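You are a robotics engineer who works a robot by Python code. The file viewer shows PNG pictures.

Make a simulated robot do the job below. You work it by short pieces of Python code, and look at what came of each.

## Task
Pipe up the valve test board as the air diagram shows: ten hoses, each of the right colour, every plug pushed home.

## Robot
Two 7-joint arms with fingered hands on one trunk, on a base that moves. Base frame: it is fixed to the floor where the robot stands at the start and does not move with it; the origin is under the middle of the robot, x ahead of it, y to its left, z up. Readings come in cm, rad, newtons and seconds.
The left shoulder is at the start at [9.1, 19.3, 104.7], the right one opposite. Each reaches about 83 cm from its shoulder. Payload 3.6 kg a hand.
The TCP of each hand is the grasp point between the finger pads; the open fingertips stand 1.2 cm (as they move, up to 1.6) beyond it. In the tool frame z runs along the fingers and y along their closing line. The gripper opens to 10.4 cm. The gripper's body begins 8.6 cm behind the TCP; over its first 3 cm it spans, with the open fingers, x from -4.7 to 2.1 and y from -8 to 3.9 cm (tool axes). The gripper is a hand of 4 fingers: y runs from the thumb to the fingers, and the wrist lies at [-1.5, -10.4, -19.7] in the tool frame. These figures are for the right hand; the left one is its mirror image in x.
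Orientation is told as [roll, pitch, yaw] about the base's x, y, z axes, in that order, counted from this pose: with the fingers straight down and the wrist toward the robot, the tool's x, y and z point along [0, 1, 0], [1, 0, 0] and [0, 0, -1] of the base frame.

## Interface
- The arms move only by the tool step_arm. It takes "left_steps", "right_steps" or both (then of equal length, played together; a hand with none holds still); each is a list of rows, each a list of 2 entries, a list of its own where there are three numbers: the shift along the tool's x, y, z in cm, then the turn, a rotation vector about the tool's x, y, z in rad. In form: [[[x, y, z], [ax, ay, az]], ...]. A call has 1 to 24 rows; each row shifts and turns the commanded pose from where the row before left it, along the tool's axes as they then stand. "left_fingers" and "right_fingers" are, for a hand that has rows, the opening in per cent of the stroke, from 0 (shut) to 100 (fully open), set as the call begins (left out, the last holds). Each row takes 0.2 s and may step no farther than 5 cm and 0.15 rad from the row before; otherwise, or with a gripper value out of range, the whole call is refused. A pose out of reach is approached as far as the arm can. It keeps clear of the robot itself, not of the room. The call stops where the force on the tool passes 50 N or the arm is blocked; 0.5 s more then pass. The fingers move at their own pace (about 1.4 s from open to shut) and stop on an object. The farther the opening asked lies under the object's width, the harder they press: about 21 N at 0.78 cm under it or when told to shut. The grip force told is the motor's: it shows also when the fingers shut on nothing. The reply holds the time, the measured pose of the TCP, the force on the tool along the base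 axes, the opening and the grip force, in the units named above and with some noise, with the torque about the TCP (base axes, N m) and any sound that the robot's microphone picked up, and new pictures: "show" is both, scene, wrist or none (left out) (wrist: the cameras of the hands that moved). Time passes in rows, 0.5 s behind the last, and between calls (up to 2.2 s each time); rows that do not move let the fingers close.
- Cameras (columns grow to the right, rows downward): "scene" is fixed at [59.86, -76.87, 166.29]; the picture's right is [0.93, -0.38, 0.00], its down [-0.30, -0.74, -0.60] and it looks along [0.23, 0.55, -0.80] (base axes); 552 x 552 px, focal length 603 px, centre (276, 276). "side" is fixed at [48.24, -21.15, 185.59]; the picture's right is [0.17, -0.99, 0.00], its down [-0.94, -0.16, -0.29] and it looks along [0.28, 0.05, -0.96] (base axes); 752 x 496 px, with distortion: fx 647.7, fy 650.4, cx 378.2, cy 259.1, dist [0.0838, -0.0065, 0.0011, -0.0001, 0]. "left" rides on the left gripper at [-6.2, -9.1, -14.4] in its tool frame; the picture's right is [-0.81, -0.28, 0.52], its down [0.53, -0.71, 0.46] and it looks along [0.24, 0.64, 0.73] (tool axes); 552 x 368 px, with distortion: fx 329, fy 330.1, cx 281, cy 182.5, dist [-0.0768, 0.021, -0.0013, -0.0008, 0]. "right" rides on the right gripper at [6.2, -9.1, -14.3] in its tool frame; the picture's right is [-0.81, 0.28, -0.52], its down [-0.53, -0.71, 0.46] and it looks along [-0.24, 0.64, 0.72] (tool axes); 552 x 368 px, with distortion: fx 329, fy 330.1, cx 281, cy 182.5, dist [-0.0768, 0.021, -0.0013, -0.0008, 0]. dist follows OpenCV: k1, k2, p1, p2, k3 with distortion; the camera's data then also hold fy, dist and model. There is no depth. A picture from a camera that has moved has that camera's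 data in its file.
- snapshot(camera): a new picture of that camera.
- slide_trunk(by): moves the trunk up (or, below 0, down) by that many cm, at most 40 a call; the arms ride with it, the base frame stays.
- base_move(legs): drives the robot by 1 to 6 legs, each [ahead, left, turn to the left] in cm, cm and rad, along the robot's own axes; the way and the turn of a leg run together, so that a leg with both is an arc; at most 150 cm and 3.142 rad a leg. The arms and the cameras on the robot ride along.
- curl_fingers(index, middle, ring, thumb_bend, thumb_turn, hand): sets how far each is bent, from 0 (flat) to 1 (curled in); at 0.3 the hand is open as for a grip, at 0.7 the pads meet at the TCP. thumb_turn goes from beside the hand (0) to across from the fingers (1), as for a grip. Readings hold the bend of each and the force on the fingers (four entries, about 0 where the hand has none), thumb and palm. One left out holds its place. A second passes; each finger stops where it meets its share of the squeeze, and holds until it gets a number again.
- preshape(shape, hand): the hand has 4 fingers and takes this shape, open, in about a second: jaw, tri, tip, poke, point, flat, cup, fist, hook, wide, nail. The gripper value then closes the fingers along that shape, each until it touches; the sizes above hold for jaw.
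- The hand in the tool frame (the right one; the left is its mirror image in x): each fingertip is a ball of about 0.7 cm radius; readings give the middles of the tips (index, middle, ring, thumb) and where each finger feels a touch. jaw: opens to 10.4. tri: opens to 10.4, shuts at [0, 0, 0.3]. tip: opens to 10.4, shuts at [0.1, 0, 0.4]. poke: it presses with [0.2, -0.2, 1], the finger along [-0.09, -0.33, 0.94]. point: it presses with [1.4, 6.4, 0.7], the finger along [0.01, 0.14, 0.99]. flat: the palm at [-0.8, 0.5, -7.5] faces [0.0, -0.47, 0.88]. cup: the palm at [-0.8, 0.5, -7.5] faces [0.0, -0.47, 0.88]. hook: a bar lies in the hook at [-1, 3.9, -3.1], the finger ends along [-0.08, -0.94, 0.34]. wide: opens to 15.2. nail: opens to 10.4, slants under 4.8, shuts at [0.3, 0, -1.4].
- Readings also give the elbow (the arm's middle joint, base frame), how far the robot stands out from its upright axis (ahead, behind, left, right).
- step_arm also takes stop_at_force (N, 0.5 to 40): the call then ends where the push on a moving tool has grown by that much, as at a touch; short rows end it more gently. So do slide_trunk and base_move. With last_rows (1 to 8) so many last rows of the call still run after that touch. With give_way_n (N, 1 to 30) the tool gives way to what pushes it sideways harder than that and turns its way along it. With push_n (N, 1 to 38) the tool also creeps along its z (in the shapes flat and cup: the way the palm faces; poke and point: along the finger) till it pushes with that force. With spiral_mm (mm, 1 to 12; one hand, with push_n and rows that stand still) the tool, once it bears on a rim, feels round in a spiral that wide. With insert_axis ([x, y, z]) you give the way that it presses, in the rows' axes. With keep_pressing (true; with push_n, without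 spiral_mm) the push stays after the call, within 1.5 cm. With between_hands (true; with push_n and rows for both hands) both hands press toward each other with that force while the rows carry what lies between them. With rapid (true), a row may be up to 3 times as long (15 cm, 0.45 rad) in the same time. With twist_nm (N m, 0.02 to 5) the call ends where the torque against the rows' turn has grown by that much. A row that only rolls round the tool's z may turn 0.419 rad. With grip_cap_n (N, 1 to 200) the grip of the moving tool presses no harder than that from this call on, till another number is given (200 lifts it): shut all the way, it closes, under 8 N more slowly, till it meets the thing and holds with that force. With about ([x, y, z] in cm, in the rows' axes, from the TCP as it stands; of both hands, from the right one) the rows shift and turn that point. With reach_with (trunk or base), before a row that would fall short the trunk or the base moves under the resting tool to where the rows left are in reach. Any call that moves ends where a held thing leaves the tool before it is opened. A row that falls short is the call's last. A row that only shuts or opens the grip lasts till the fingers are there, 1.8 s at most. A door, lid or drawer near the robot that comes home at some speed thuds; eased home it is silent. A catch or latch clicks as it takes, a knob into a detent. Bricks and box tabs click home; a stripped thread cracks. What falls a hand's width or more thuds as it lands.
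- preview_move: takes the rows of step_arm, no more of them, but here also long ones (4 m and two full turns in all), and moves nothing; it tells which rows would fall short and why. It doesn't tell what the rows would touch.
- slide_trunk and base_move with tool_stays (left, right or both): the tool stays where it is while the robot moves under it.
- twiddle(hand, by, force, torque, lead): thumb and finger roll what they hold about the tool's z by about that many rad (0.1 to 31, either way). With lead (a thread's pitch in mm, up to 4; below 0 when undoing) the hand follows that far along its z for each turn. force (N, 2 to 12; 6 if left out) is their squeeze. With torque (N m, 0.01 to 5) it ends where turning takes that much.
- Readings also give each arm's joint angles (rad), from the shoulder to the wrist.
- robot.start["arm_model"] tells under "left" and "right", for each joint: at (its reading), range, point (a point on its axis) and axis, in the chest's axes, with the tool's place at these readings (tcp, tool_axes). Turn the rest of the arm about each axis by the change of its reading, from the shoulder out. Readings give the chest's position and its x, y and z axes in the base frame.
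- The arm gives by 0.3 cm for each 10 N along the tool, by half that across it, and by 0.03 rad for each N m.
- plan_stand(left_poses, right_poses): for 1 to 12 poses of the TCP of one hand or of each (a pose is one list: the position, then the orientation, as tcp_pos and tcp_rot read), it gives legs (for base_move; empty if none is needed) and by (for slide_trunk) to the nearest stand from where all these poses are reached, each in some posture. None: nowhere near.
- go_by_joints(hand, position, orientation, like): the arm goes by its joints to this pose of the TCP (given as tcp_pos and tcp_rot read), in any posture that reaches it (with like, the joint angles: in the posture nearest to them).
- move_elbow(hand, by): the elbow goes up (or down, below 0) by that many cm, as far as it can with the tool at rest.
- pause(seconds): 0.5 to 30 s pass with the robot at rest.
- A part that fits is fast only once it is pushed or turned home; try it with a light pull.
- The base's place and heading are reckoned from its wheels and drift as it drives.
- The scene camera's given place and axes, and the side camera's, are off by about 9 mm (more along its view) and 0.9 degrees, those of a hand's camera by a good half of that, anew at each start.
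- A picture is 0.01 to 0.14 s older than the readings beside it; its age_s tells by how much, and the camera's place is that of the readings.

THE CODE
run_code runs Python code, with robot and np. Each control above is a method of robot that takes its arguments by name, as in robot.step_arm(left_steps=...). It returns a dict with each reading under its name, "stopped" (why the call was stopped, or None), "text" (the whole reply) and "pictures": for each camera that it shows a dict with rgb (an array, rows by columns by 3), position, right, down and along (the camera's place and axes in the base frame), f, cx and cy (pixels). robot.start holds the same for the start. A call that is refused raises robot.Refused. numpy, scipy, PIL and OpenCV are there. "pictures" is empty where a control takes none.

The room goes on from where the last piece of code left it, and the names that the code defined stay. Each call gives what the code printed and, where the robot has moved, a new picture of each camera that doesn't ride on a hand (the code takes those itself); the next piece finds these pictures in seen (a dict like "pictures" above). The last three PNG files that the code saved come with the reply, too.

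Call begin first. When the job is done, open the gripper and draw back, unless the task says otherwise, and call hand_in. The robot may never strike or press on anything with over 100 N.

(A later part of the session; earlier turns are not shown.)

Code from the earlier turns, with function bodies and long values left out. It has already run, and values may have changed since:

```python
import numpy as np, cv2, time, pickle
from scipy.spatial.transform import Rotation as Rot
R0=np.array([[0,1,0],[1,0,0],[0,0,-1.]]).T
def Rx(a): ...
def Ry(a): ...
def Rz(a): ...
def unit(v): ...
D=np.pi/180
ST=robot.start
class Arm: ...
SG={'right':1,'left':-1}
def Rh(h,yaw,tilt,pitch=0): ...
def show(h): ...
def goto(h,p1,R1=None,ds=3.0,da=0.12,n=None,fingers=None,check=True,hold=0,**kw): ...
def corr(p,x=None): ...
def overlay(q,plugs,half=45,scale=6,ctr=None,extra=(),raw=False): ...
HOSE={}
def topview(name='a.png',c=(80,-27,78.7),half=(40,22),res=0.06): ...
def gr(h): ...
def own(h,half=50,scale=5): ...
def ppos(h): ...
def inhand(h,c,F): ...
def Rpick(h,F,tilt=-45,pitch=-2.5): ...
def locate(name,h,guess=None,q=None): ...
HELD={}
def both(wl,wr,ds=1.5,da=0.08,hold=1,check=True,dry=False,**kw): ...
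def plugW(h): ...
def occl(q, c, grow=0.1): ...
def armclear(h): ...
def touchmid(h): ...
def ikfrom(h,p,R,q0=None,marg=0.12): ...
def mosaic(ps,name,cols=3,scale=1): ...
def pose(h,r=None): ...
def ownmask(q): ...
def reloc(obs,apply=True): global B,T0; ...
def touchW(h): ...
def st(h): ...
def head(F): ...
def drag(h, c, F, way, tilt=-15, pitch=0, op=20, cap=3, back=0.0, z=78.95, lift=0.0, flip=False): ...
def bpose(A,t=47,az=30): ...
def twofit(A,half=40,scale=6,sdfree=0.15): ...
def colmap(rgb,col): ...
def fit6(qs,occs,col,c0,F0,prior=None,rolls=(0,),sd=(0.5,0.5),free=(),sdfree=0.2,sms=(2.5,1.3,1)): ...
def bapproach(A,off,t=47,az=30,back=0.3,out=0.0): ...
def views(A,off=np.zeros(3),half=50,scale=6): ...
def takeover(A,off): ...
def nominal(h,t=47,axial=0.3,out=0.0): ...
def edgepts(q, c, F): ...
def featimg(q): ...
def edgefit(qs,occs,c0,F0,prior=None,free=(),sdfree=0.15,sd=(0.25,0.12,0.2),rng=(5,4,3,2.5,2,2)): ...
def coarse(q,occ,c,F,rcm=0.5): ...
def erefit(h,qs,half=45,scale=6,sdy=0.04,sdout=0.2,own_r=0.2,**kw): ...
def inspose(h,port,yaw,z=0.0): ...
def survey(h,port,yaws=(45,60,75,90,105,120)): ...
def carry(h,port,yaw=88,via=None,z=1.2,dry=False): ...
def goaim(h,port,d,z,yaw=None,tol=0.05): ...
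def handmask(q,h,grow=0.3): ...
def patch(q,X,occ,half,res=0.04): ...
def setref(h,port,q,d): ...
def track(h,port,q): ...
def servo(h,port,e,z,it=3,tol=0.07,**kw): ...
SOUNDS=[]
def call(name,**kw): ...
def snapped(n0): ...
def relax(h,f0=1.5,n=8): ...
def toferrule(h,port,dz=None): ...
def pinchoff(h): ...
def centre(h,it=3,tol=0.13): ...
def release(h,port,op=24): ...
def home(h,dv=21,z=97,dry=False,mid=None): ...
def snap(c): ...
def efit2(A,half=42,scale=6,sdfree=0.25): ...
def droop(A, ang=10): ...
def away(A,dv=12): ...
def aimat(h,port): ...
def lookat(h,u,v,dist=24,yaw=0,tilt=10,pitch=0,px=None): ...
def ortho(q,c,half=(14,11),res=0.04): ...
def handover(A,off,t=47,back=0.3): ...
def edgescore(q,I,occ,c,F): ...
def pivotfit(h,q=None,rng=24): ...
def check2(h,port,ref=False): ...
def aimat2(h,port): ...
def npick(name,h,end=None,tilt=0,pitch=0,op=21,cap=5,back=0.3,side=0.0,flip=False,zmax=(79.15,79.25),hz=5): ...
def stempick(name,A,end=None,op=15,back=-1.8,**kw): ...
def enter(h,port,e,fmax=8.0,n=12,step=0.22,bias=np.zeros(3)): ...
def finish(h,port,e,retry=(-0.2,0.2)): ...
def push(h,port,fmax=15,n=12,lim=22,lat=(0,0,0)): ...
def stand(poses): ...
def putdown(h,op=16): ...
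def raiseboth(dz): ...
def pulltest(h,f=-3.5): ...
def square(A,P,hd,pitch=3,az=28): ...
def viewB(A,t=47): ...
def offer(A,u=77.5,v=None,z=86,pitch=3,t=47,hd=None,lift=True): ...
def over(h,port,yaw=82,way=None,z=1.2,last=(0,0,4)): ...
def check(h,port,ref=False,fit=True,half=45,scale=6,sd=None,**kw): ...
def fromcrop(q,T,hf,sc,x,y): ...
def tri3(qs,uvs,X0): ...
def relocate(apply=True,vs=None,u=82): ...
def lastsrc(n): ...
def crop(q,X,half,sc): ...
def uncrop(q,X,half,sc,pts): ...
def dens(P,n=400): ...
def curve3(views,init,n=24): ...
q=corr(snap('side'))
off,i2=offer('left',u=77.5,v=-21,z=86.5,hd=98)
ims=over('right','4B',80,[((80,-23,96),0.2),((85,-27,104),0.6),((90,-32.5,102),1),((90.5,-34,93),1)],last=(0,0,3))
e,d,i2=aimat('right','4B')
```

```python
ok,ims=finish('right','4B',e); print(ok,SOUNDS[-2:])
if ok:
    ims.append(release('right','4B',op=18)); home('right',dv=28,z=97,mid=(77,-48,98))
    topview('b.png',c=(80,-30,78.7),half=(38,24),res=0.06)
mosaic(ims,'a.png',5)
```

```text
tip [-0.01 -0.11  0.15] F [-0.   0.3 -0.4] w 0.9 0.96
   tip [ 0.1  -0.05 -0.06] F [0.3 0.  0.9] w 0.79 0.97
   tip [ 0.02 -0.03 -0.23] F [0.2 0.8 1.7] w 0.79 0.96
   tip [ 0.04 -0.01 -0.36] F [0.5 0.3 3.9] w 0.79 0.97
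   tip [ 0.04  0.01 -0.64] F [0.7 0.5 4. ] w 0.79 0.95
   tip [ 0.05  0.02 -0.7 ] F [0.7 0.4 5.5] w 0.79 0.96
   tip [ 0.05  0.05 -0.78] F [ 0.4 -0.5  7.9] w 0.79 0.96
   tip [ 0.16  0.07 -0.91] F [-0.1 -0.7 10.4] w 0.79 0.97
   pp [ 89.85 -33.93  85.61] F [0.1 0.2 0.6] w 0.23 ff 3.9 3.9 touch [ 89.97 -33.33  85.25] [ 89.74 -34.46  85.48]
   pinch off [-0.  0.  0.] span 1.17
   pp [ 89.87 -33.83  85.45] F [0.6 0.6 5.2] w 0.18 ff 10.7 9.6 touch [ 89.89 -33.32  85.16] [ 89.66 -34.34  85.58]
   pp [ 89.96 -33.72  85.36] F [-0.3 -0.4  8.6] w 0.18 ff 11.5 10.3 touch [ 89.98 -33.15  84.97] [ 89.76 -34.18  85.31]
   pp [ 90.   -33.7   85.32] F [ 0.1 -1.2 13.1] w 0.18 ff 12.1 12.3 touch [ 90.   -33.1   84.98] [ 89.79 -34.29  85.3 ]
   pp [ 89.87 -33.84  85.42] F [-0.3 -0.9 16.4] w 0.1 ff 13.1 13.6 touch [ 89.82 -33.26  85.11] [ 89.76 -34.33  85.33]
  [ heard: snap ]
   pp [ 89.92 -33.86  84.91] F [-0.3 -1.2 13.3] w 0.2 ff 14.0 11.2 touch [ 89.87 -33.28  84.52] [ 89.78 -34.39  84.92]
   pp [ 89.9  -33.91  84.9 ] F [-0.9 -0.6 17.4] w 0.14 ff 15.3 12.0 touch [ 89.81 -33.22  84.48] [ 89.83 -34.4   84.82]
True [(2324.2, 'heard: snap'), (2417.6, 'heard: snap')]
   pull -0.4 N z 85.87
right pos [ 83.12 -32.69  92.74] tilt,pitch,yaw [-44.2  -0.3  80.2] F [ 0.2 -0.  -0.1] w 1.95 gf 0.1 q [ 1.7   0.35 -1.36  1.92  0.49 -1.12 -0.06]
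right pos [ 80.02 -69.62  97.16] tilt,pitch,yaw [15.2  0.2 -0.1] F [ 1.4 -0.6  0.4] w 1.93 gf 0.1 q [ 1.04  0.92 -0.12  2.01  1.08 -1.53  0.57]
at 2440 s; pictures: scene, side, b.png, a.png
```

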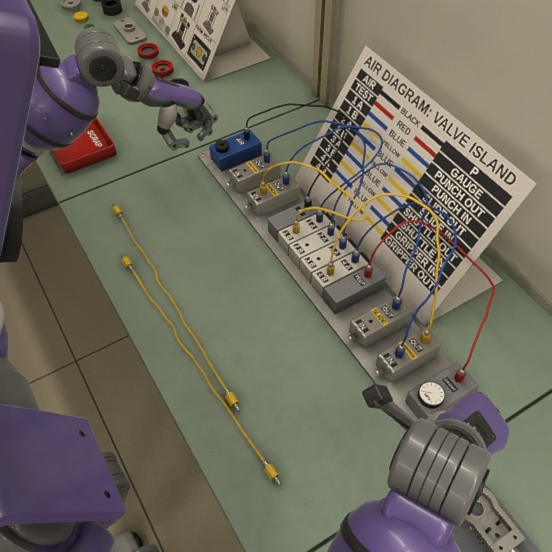

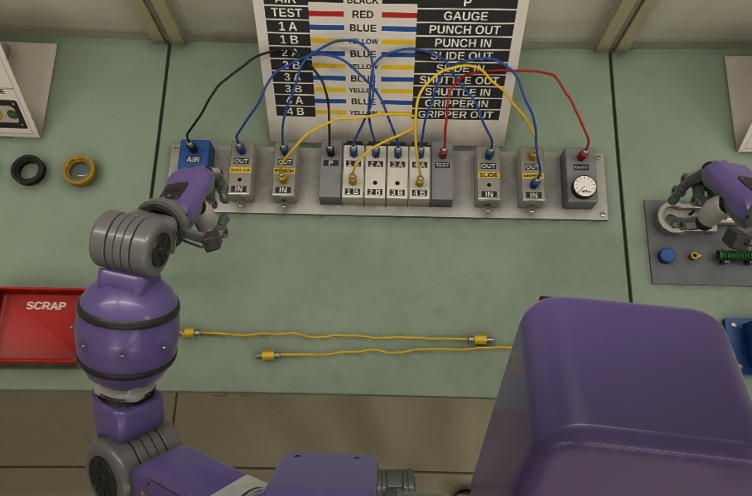

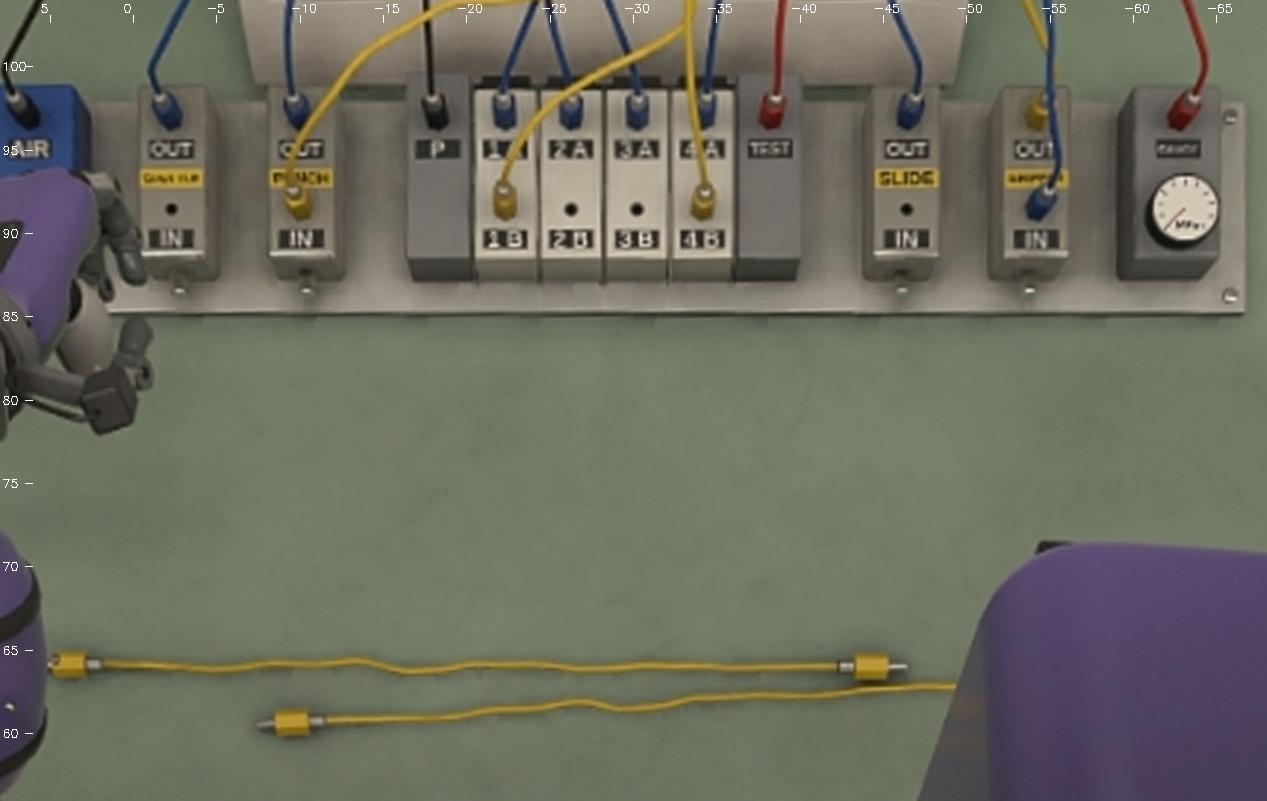

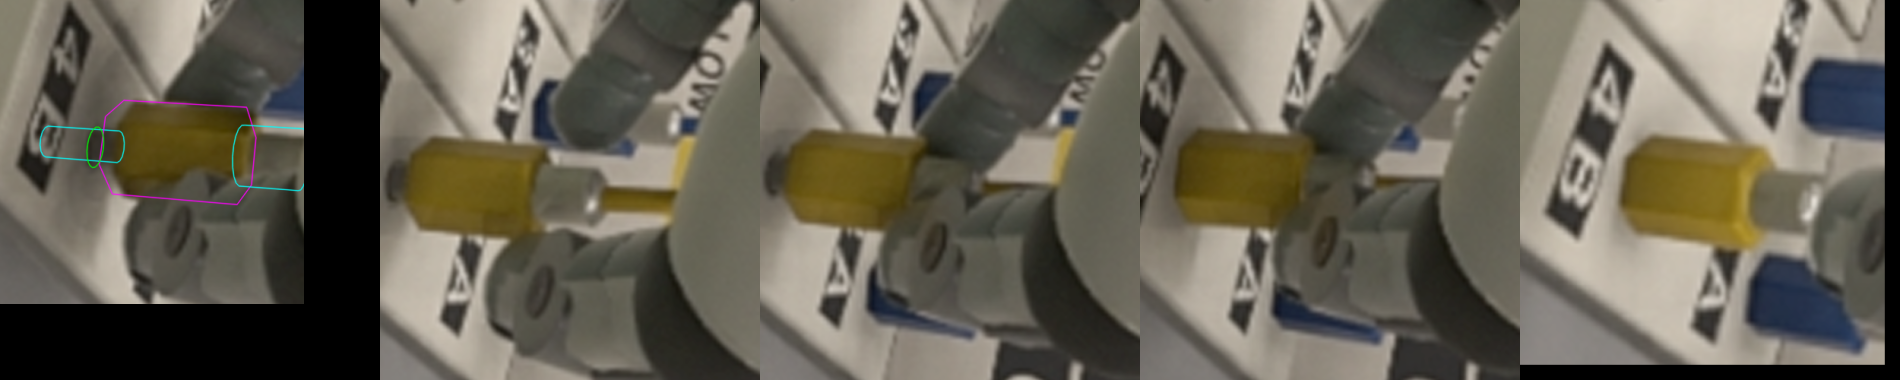

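```python
r=call('slide_trunk',by=14,tool_stays='both'); print(r['stopped'],ST['chest position'])
qs=corr(snap('side')); qc=corr(snap('scene'))
locate('y4','right',q=qs); locate('y4','left',(60.7,-9.6,90),q=qs); locate('y3','right',(63.95,-44.2,-90),q=qs); locate('y3','left',(64.15,3.7,90),q=qc)
for h in('left','right'):
    c,F=HOSE['y4'][h]; R=Rpick(h,F,0,0); P=c+1.85*F[:,2]; pp=np.array([0.25*SG[h],0,-1.45])
    for dz in (0,4,9): print(h,dz,ikfrom(h,P+[0,0,dz]-R@pp,R))
show('left');show('right')
```

```text
None [33.8, -37.08, 130.11]
   y4 right [ 63.38 -57.47  78.64] heading -86.5 e 0.17
   y4 left [60.67 -9.6  78.64] heading 92.9 e 0.17
   y3 right [ 63.96 -44.21  78.64] heading -91.0 e 0.33
   y3 left [64.18  3.61 78.64] heading 89.3 e 0.14
left 0 [-0.238  0.512  0.105  1.826  0.433 -0.772  0.134]
left 4 [-0.274  0.561  0.147  1.963  0.451 -0.876  0.193]
left 9 [-0.305  0.628  0.21   2.114  0.495 -1.002  0.26 ]
right 0 [ 0.045  0.548 -0.487  1.883  0.027 -0.928  0.644]
right 4 [ 0.064  0.614 -0.492  2.021  0.073 -1.047  0.676]
right 9 [ 0.11   0.689 -0.493  2.175  0.142 -1.195  0.714]
left pos [78.93 -4.95 94.8 ] tilt,pitch,yaw [-15.    0.3   4.8] F [-0.7  0.1  0.1] w 1.7 gf 0.1 q [ 0.47  0.69  0.05  1.55  0.87 -1.21  0.12]
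right pos [ 79.98 -69.44  96.96] tilt,pitch,yaw [15.   0.4  0.1] F [-0.3  1.2  0.5] w 1.93 gf 0.0 q [ 0.61  0.76 -0.29  1.67  0.88 -1.16  0.37]
at 2443 s; pictures: scene, side
```

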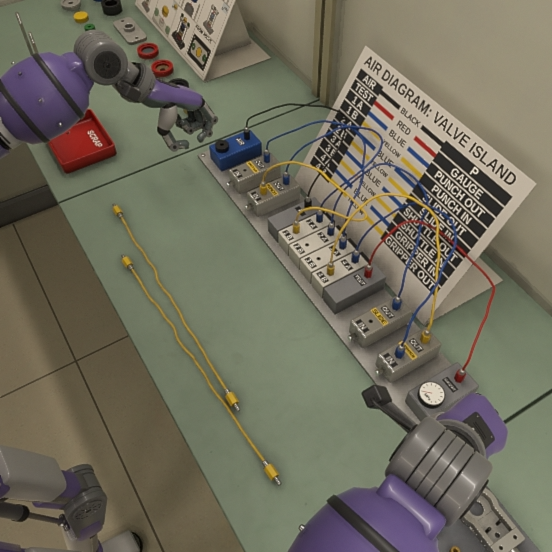

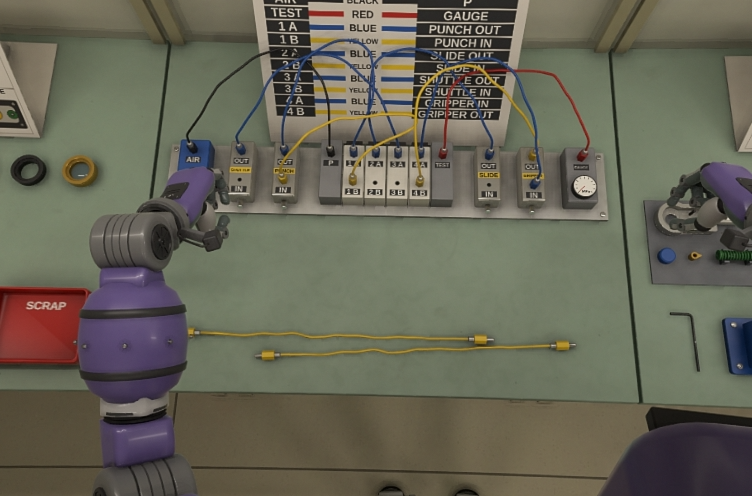

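```python
ims=[stempick('y4','left',hz=4)]
ims.append(stempick('y4','right',hz=4))
RL=pose('left')[1]; RR=pose('right')[1]
both([(ppos('left')+[-0.3,-0.8,8],RL)],[(ppos('right')+[-0.3,0.3,8],RR)],ds=0.9,hold=1); gr('left');gr('right')
RL2=Rz((96-head(plugW('left')[1]))*D)@RL; RR2=Rz((-87-head(plugW('right')[1]))*D)@RR
both([(np.array([75,-10,88.]),RL2)],[(np.array([77,-60,88.]),RR2)],ds=1.2,hold=1); gr('left');gr('right')
both([(np.array([75,-12.5,82.]),RL2),(np.array([75,-13,80.2]),RL2)],[(np.array([77,-60,87.]),RR2),(np.array([77,-60,86.5]),RR2)],ds=1.0,hold=1); gr('left');gr('right')
putdown('left')
goto('left',[79,-29,94],Rh('left',0,20,0)); 
r=call('slide_trunk',by=-14,tool_stays='both'); print(r['stopped'],ST['chest position']); gr('right')
mosaic(ims+[own('right',50,5)],'a.png',3)
```

```text
pick clearance 15.92
   own-cam offset [-0.19 -0.03  0.  ] dhead 1.7 e 0.24
   touch tips z [78.57 78.71] mid off [ 0.32 -0.06  0.  ]
   shut tips z [78.61 78.74]
  left w 0.19 gf 5.1 ff 3.8 4.0 tips [-0.35  0.6  -1.38] [-0.26 -0.95 -1.52] touch [[-0.44, 0.07, -1.35], [-0.32, -0.42, -1.4]] F [ 0.3 -0.6 -0.5]
  left w 0.13 gf 7.9 ff 6.2 6.1 tips [-0.5   0.64 -1.4 ] [-0.29 -0.95 -1.61] touch [[-0.34, 0.15, -1.26], [-0.25, -0.43, -1.36]] F [ 0.   0.4 -0.4]
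   pick clearance 6.14
   own-cam offset [-0.04 -0.04  0.  ] dhead -0.5 e 0.17
   touch tips z [78.65 78.7 ] mid off [-0.12  0.12  0.04]
   shut tips z [78.63 78.75]
  right w 0.31 gf 3.1 ff 2.0 2.1 tips [ 0.48  0.72 -1.44] [ 0.32 -1.17 -1.46] touch [[0.3, 0.03, -1.27], [0.25, -0.56, -1.38]] F [ 0.1 -0.1 -0.5]
  right w 0.29 gf 3.6 ff 2.1 2.3 tips [ 0.48  0.72 -1.44] [ 0.24 -1.21 -1.57] touch [[0.39, 0.14, -1.3], [0.24, -0.46, -1.39]] F [ 0.1 -0.2 -0.4]
  left w 0.02 gf 7.4 ff 6.4 6.6 tips [-0.37  0.54 -1.34] [-0.35 -0.98 -1.51] touch [[-0.36, 0.13, -1.31], [-0.28, -0.53, -1.33]] F [0.9 0.6 0. ]
  right w 0.29 gf 3.3 ff 2.0 2.1 tips [ 0.48  0.72 -1.44] [ 0.24 -1.21 -1.57] touch [[0.33, 0.11, -1.32], [0.33, -0.56, -1.43]] F [-0.1  0.5 -0.2]
  left w 0.02 gf 8.0 ff 6.5 6.4 tips [-0.37  0.54 -1.34] [-0.22 -1.01 -1.45] touch [[-0.29, 0.13, -1.38], [-0.27, -0.48, -1.25]] F [ 0.6 -0.1 -0.4]
  right w 0.29 gf 3.5 ff 2.0 2.1 tips [ 0.48  0.72 -1.44] [ 0.24 -1.21 -1.57] touch [[0.31, 0.13, -1.32], [0.29, -0.53, -1.4]] F [-0.2 -0.1 -0.1]
  left w 0.02 gf 8.4 ff 6.0 6.1 tips [-0.37  0.54 -1.34] [-0.22 -1.01 -1.45] touch [[-0.27, 0.06, -1.3], [-0.31, -0.46, -1.31]] F [-0.3 -0.1 -0.1]
  right w 0.29 gf 3.1 ff 2.0 2.4 tips [ 0.48  0.72 -1.44] [ 0.24 -1.2  -1.57] touch [[0.3, 0.09, -1.25], [0.34, -0.49, -1.31]] F [ 0.2  0.4 -0.4]
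   tips z [78.67 78.77]
None [39.64, -36.38, 115.63]
  right w 0.15 gf 3.3 ff 2.6 3.3 tips [ 0.49  0.51 -1.4 ] [ 0.38 -1.06 -1.52] touch [[0.38, 0.11, -1.38], [0.41, -0.47, -1.3]] F [ 0.4  0.6 -1.4]
at 2489 s; pictures: scene, side, a.png
```

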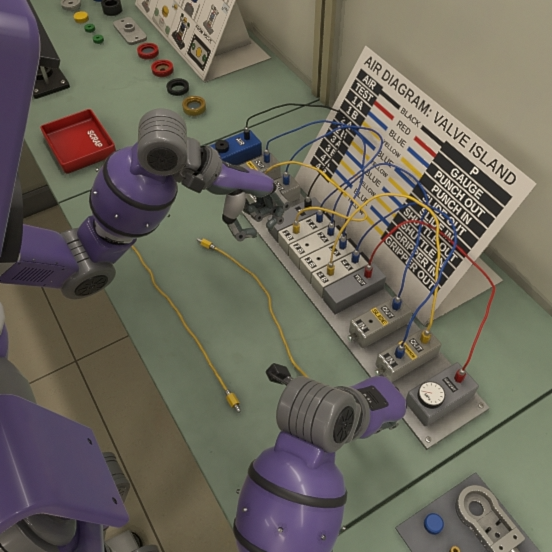

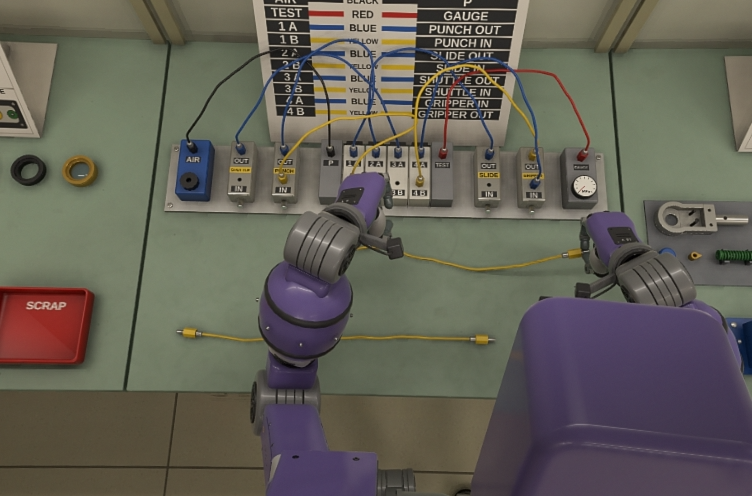

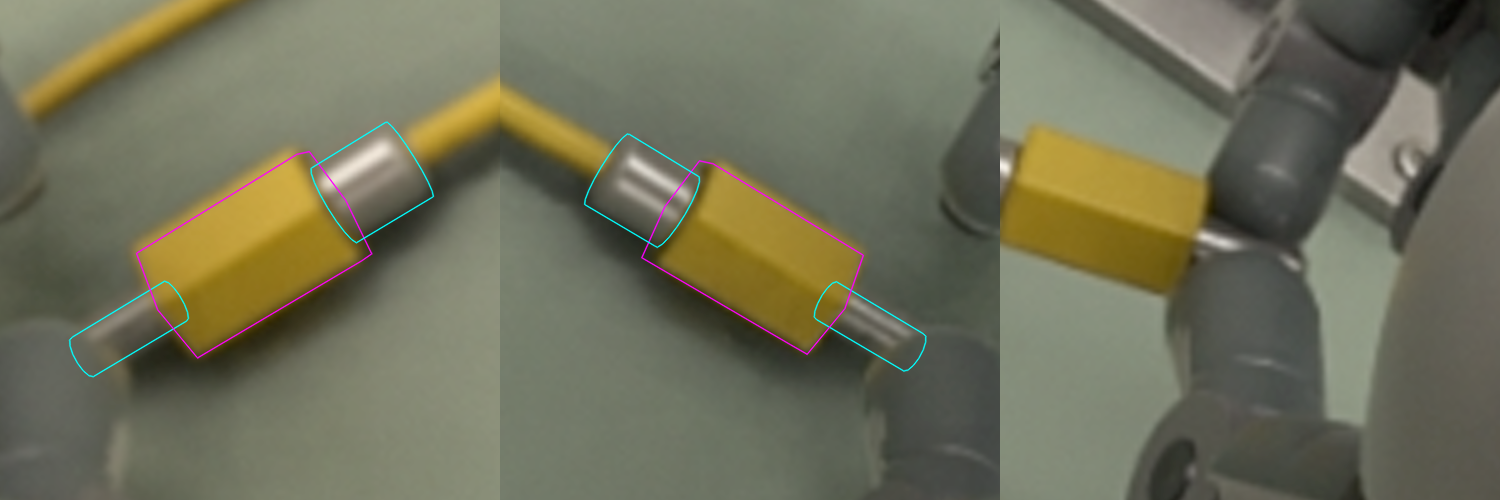

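```python
off,i2=offer('right',u=77,v=-58.5,hd=-89,lift=False)
print(off); mosaic(i2,'a.png',3); show('left');show('right')
```

```text
right w 0.15 gf 3.7 ff 2.7 3.2 tips [ 0.49  0.51 -1.4 ] [ 0.38 -1.06 -1.52] touch [[0.4, 0.09, -1.37], [0.42, -0.5, -1.29]] F [-0.2 -0.4 -0.6]
   fit right ang -106.2 ydev 6.8 | axial -1.71 out 0.10 y -0.11 | off-flat 27.6 e 0.0070 [0.21]
   fit right ang -106.6 ydev 6.6 | axial -1.72 out 0.07 y -0.14 | off-flat 27.9 e 0.0057 [0.26]
   B path [7.53, ('i2', 56), 4.8]
   az 28 armclear 5.2
   fit right ang -110.3 ydev 2.2 | axial -1.67 out -0.15 y -0.08 | off-flat -28.9 e 0.0051 pitch 8.0 B offset [ 0.01  0.09 -0.06] [0.35 0.52]
   efit right ang -112.8 ydev -1.9 | axial -1.65 out 0.04 y 0.07 | off-flat -27.9 e 0.35 n 108 pitch 10.7 head -97.3 B offset [0.07 0.04 0.06]
[0.069 0.038 0.065]
left pos [ 75.34 -53.63  89.05] tilt,pitch,yaw [-47.3 -27.4   3. ] F [-0.  -0.4  0.1] w 2.29 gf 0.0 q [ 0.62  0.16 -0.74  2.11 -0.17 -0.74  1.07]
right pos [ 77.15 -60.25  84.6 ] tilt,pitch,yaw [12.1  4.1 -6.1] F [ 0.2 -0.3  0.1] w 0.18 gf 4.0 q [ 0.78  0.49 -0.18  2.16  0.49 -1.64  0.63]
at 2496 s; pictures: scene, side, a.png
```

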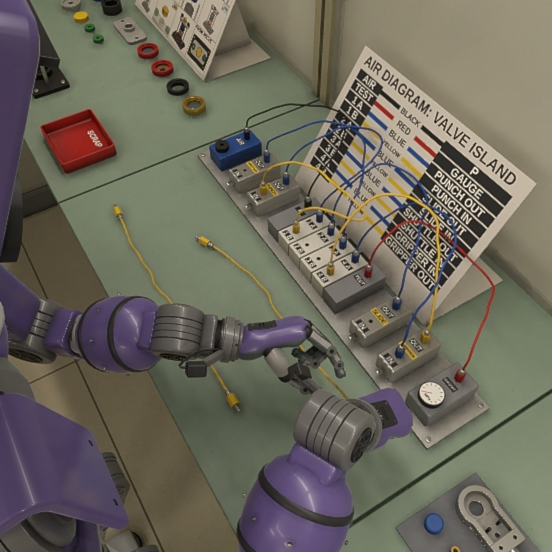

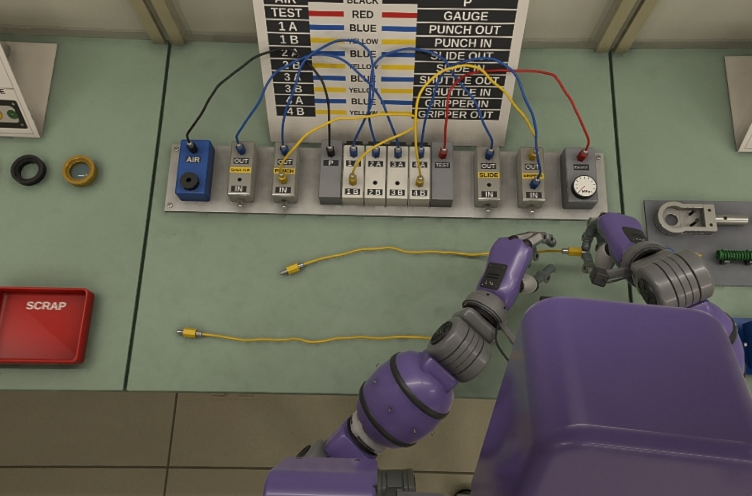

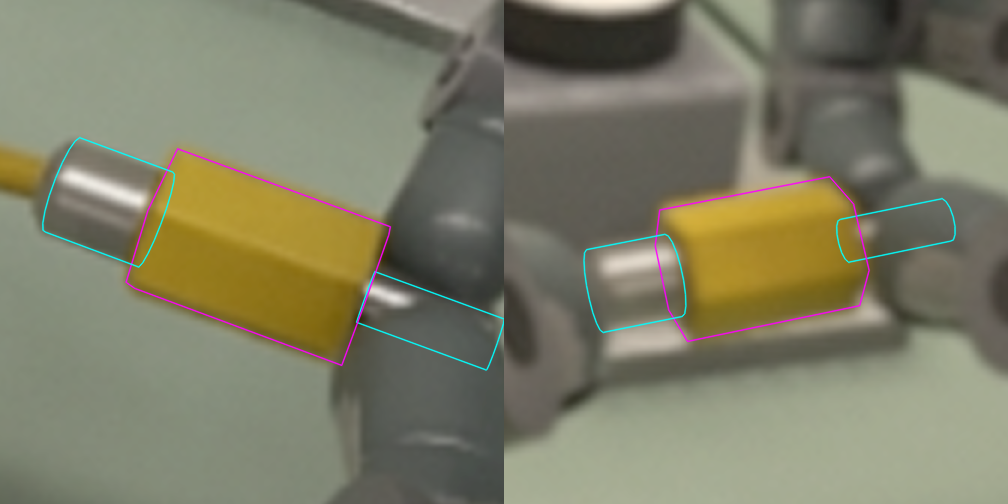

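```python
ims=handover('right',off,t=45)
away('right'); show('right')
survey('left','SLi',(70,80,90))
mosaic(ims[-4:],'a.png',4); show('left')
```

```text
az 24 clear (0.73, 'i0', 'i0') (6.06, 't0', 0)
   efit right ang -115.5 ydev 1.7 | axial -1.69 out 0.12 y 0.02 | off-flat -30.0 e 0.28 n 122 pitch 13.2 head -93.4 B offset [ 0.08  0.15 -0.05]
   B off [-0.24 -0.03 -0.14] ang 4.9
   efit right ang -115.3 ydev 1.7 | axial -1.69 out 0.13 y 0.02 | off-flat 29.7 e 0.32 n 127 pitch 13.0 head -93.4 B offset [0.11 0.11 0.05]
   B off [ 0.01 -0.01 -0.06] ang 5.0
   armclear 2.4
  left w 0.58 gf 3.2 ff 4.2 3.8 tips [-0.15  1.09  0.38] [-0.01 -1.44  0.4 ] touch [[-0.06, 0.64, 0.49], [0.01, -0.78, 0.34]] F [ 0.3 -0.   0. ]
  right w 0.20 gf 3.6 ff 2.5 3.6 tips [ 0.46  0.54 -1.45] [ 0.21 -1.15 -1.51] touch [[0.24, 0.08, -1.24], [0.33, -0.52, -1.28]] F [-0.2 -0.1 -0.4]
  left w 0.54 gf 8.7 ff 9.5 9.5 tips [-0.17  0.99  0.46] [-0.03 -1.17  0.26] touch [[-0.08, 0.63, 0.44], [-0.04, -0.67, 0.3]] F [0.1 0.1 0.2]
  left w 0.54 gf 8.7 ff 9.5 9.5 tips [-0.17  0.99  0.46] [-0.03 -1.17  0.26] touch [[-0.15, 0.56, 0.47], [0.05, -0.71, 0.24]] F [0.5 0.  0. ]
   efit left ang 37.1 ydev -0.6 | axial 0.13 out -0.08 y 0.04 | off-flat -1.0 e 0.38 n 104 [array([-0.12, -0.16, -0.05])]
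right pos [ 79.21 -74.47  94.91] tilt,pitch,yaw [15.5  0.1 -4.8] F [0.2 0.1 1. ] w 1.68 gf 0.1 q [ 0.89  0.73  0.19  1.98  0.92 -1.68  0.39]
70 (0.81, 't0', 1) (1.9, 'i1', 1) (1.9, 'i1', 1) [ 1.77  0.4  -1.56  1.64  0.56 -0.87  0.11] [ 1.69  0.4  -1.44  1.64  0.54 -0.92  0.02]
80 (0.81, 't0', 1) (1.9, 'i1', 1) (1.9, 'i1', 1) [ 1.9   0.44 -1.72  1.62  0.72 -0.64 -0.  ] [ 1.7   0.45 -1.45  1.62  0.72 -0.77 -0.22]
90 (0.81, 't0', 1) (1.9, 'i1', 1) (1.9, 'i1', 1) [ 2.12  0.42 -2.03  1.58  0.93 -0.32 -0.08] [ 1.74  0.48 -1.49  1.58  1.   -0.64 -0.55]
left pos [ 77.14 -57.88  85.82] tilt,pitch,yaw [-56.8 -23.6  -2.5] F [-0.5 -0.   0.9] w 0.49 gf 8.6 q [ 0.76  0.18 -0.8   1.83  0.12 -0.45  1.08]
at 2510 s; pictures: scene, side, a.png
```

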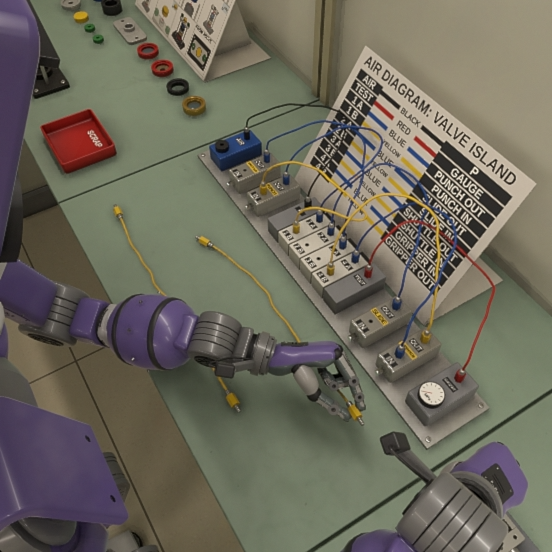

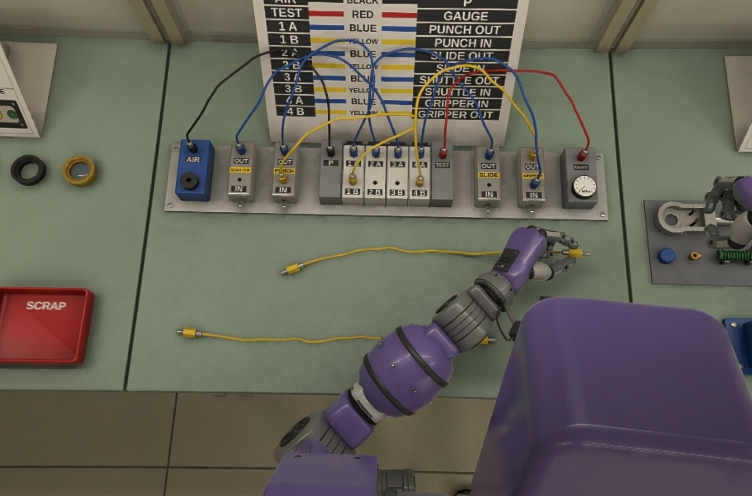

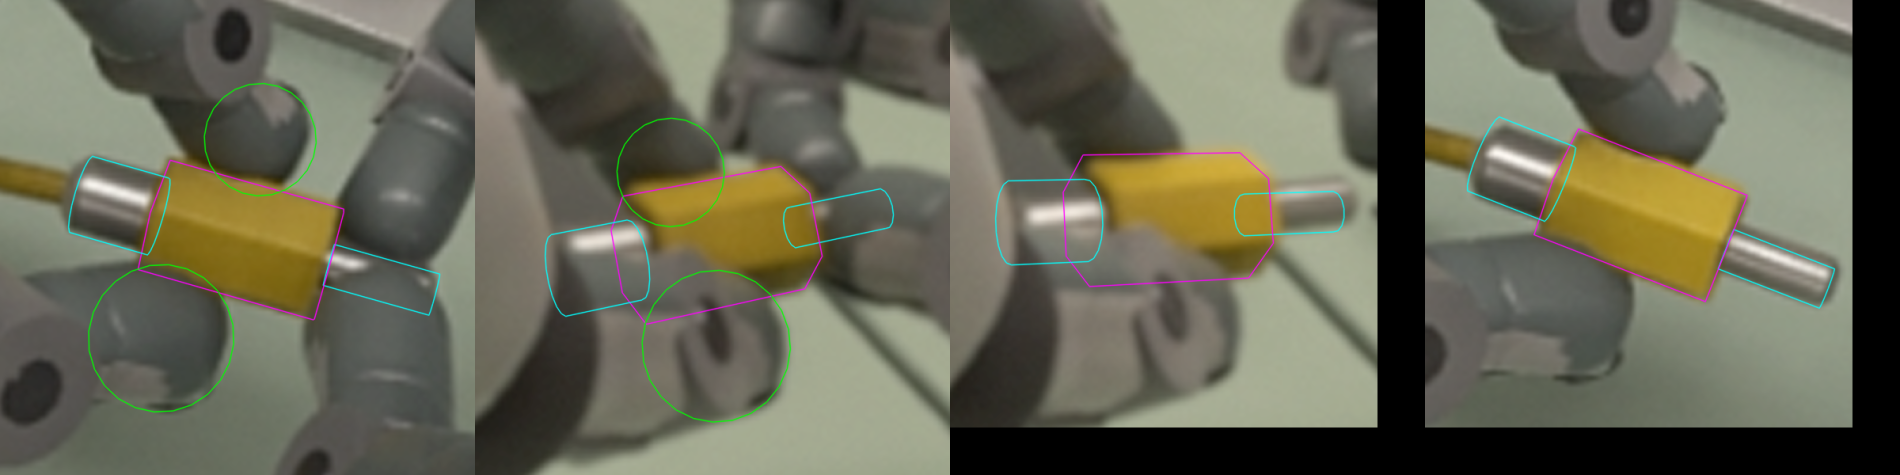

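```python
print(lastsrc('erefit')); print(lastsrc('pivotfit'))
q=corr(snap('left')); ims=[overlay(q,[plugW('left')],50,5)]
ims+=pivotfit('left',q,rng=16); ims+=erefit('left',[q]); gr('left')
mosaic(ims,'a.png',3)
```

```text
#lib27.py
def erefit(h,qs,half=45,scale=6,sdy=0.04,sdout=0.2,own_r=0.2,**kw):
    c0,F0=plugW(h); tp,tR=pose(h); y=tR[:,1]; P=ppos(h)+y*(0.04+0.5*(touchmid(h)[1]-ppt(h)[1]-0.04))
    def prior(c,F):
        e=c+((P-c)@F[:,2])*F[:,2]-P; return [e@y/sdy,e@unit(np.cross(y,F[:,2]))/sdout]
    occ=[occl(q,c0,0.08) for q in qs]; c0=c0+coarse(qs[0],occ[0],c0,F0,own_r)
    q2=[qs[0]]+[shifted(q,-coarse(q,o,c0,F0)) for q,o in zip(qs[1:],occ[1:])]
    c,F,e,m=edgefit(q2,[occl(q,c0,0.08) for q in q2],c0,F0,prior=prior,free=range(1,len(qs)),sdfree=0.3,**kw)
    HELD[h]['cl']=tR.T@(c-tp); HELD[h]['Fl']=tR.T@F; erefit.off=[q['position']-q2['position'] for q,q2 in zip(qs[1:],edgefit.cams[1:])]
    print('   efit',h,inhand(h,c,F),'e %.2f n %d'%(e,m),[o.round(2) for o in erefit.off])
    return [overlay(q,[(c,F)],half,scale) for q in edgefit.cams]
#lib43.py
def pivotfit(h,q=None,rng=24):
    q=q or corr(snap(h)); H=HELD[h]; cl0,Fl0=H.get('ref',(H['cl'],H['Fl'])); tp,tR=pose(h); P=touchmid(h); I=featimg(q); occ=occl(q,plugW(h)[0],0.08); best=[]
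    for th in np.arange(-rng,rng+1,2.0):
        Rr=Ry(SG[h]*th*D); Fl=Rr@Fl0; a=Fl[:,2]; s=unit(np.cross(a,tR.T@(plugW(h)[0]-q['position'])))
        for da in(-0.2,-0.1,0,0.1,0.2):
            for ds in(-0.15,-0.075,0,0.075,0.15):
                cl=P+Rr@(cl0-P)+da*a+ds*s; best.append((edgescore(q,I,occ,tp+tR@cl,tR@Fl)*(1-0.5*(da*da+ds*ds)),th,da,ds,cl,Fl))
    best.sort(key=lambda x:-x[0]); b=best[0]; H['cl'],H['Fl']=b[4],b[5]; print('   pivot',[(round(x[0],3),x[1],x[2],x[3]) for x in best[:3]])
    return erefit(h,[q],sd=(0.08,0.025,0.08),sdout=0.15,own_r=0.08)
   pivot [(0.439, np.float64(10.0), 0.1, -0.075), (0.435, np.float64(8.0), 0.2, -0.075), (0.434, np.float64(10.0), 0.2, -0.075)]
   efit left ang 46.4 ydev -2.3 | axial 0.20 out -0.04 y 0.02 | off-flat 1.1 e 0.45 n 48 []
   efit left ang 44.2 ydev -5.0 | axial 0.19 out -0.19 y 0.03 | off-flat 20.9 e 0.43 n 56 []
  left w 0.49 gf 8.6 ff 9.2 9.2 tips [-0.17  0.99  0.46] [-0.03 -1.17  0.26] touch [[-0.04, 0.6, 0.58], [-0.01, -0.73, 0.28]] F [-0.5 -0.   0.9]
at 2511 s; pictures: a.png
```

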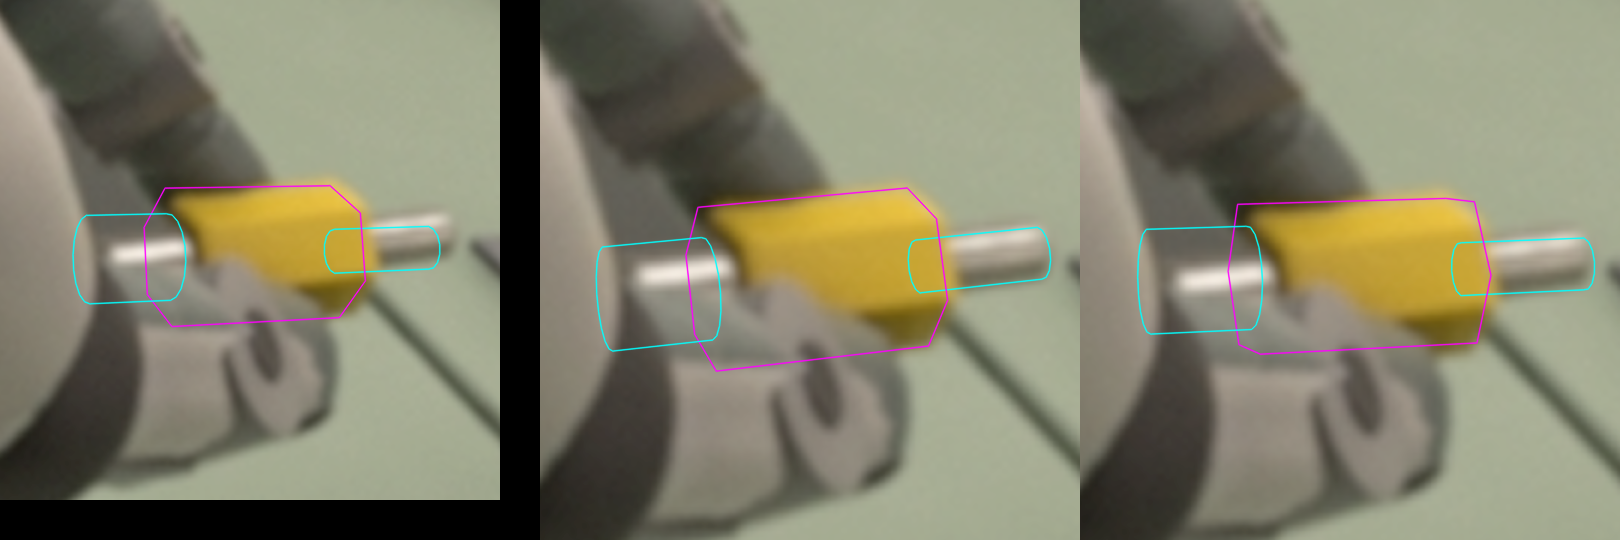

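```python
H=HELD['left']; H['cl'],H['Fl']=nominal('left',45,0.2)
Rv=Rot.from_euler('xyz',[12,4,-6],degrees=True).as_matrix()@R0
goto('right',[77.2,-67,88],Rv); goto('right',[77.2,-64.5,85.5],Rv,ds=1,hold=2); print(armclear('right'))
qs=[corr(snap(x)) for x in('left','right')]; ims=erefit('left',qs,own_r=0.2); ims+=erefit('left',qs,own_r=0.1)
mosaic(ims,'a.png',4)
```

```text
10.5
   efit left ang 40.9 ydev 0.9 | axial 0.19 out -0.07 y 0.08 | off-flat 1.0 e 0.36 n 110 [array([-0.04, -0.23, -0.04])]
   efit left ang 38.6 ydev 0.8 | axial 0.16 out -0.13 y 0.09 | off-flat 1.0 e 0.42 n 106 [array([-0.05, -0.25, -0.05])]
at 2513 s; pictures: scene, side, a.png
```

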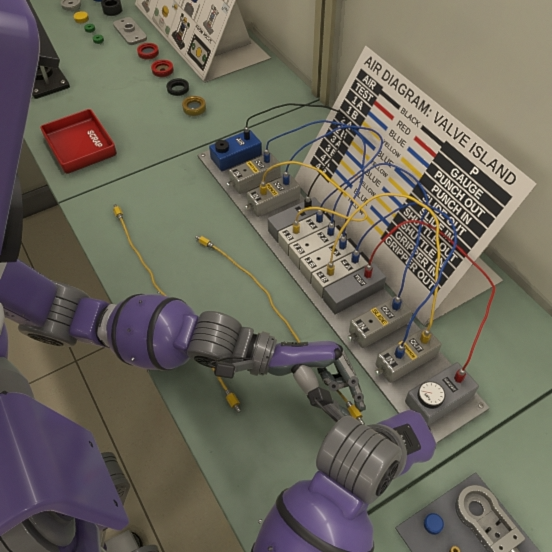

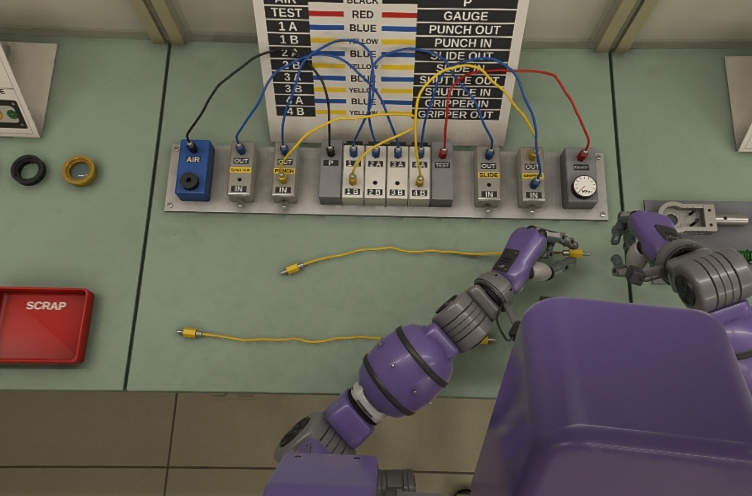

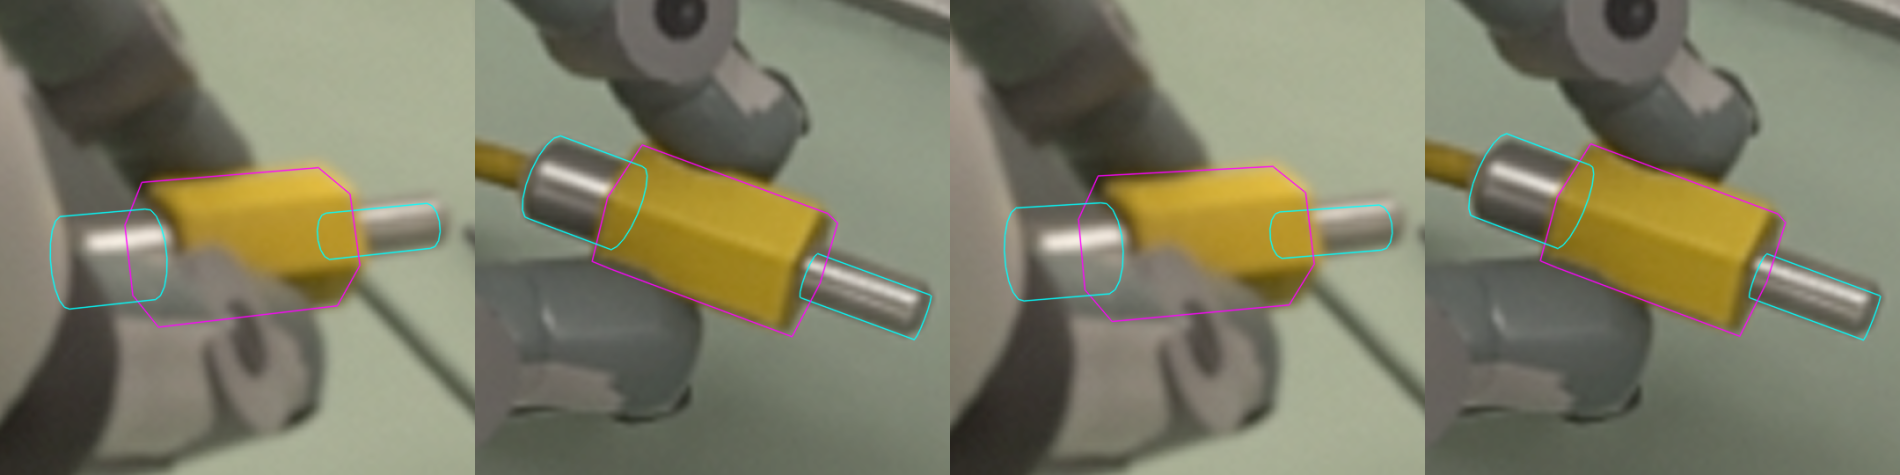

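```python
h='left'; tp,tR=pose(h); I=[featimg(q) for q in qs]; c0=plugW(h)[0]; occ=[occl(q,c0,0.08) for q in qs]; res=[]
cl0,Fl0=nominal(h,45,0.2); Pm=touchmid(h)
for ang in range(35,56,3):
    b=None
    for yd in(-4,-2,0,2,4):
        Fl=Rx(yd*D)@Ry(SG[h]*(ang-45)*D)@Fl0; F=tR@Fl; a=F[:,2]; sc=0; cs=[]
        for q,Ii,o in zip(qs,I,occ):
            s=unit(np.cross(a,c0-q['position'])); L=[(edgescore(q,Ii,o,c0+da*a+ds*s,F),da,ds) for da in np.arange(-0.3,0.31,0.05) for ds in np.arange(-0.2,0.21,0.05)]
            m=max(L); sc+=m[0]; cs.append(m)
        if b is None or sc>b[0]: b=(sc,ang,yd,cs,Fl)
    res.append(b); print(round(b[0],3),b[1],b[2],np.round(b[3],2).tolist())
b=max(res,key=lambda x:x[0]); F=tR@b[4]; a=F[:,2]
ims=[]
for q,m in zip(qs,b[3]):
    s=unit(np.cross(a,c0-q['position'])); ims.append(overlay(q,[(c0+m[1]*a+m[2]*s,F)],45,7))
mosaic(ims,'a.png',2)
```

```text
0.97 35 0 [[0.43, 0.15, 0.1], [0.54, 0.25, -0.05]]
0.964 38 0 [[0.43, 0.15, 0.05], [0.54, 0.25, -0.05]]
0.979 41 0 [[0.44, 0.15, -0.0], [0.54, 0.25, -0.05]]
0.993 44 0 [[0.46, 0.1, -0.05], [0.54, 0.25, -0.05]]
0.991 47 0 [[0.46, 0.1, -0.1], [0.53, 0.25, -0.05]]
0.961 50 0 [[0.44, 0.1, -0.1], [0.53, 0.25, -0.05]]
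0.924 53 0 [[0.41, 0.05, -0.15], [0.51, 0.3, -0.05]]
at 2513 s; pictures: a.png
```

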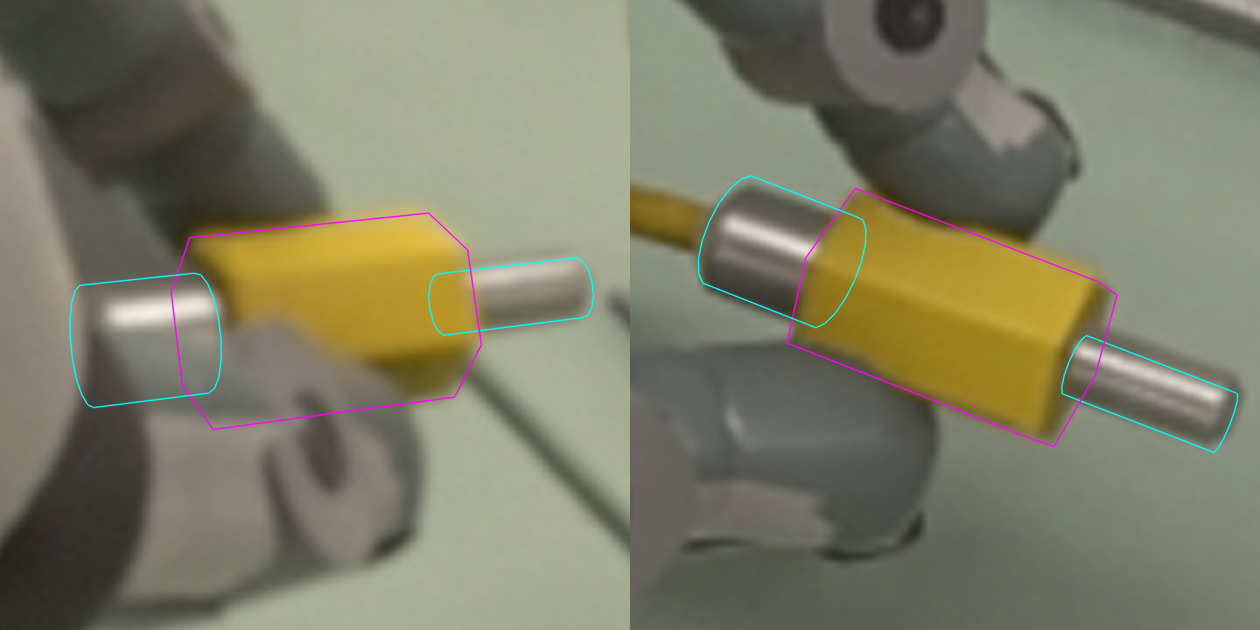

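```python
m=b[3][0]; s=unit(np.cross(a,c0-qs[0]['position'])); c1=c0+m[1]*a+m[2]*s
H=HELD['left']; H['cl'],H['Fl']=tR.T@(c1-tp),b[4]; H.pop('ref',None); print(inhand('left',*plugW('left')))
away('right',dv=8); show('right')
ims=over('left','SLi',80,[((80,-54,90),0.4),((84,-49.5,91.5),0.9)],last=(-1.2,0,2))
e,d,i2=aimat('left','SLi'); print(e,d)
mosaic(ims+i2,'a.png',3)
```

```text
ang 44.0 ydev 0.0 | axial 0.27 out -0.09 y 0.05 | off-flat 0.0
right pos [ 78.84 -72.44  94.96] tilt,pitch,yaw [14.7  0.2 -5. ] F [-0.2 -0.3  0.4] w 1.68 gf 0.1 q [ 0.91  0.7   0.14  2.04  0.88 -1.7   0.44]
   path [2.96, ('t0', 1), 16.38]
  left w 0.60 gf 9.2 ff 9.4 9.4 tips [-0.1   0.97  0.39] [ 0.03 -1.31  0.29] touch [[-0.09, 0.61, 0.38], [-0.01, -0.76, 0.32]] F [ 0.1  0.  -0. ]
left pos [ 89.62 -45.88  86.55] tilt,pitch,yaw [ 44.   -0.2 -80. ] F [ 0.1  0.  -0. ] w 0.6 gf 9.2 q [ 1.75  0.46 -1.54  1.7   0.52 -0.77 -0.06]
   pivot [(0.485, np.float64(2.0), 0, 0), (0.482, np.float64(0.0), 0, 0), (0.475, np.float64(2.0), -0.1, 0)]
   efit left ang 45.4 ydev -1.0 | axial 0.28 out -0.04 y 0.07 | off-flat 2.0 e 0.72 n 51 []
   pivoted 1.4, kept 0.4
   efit left ang 44.1 ydev -0.8 | axial 0.28 out -0.02 y 0.08 | off-flat 2.9 e 0.62 n 52 []
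   cam shift [-0.01  0.02 -0.04] ['SLi'] tip-port [ 0.02 -0.01  1.07] axis [-0.011  0.013 -1.   ]
   efit left ang 44.1 ydev -0.7 | axial 0.26 out -0.01 y 0.08 | off-flat 3.4 e 0.68 n 54 []
   cam shift [ 0.01  0.07 -0.04] 0.96 tip-port [0.03 0.03 0.36] axis [-0.011  0.011 -1.   ]
[0.03  0.028 0.359] [ 0.006  0.073 -0.042]
at 2524 s; pictures: scene, side, a.png
```

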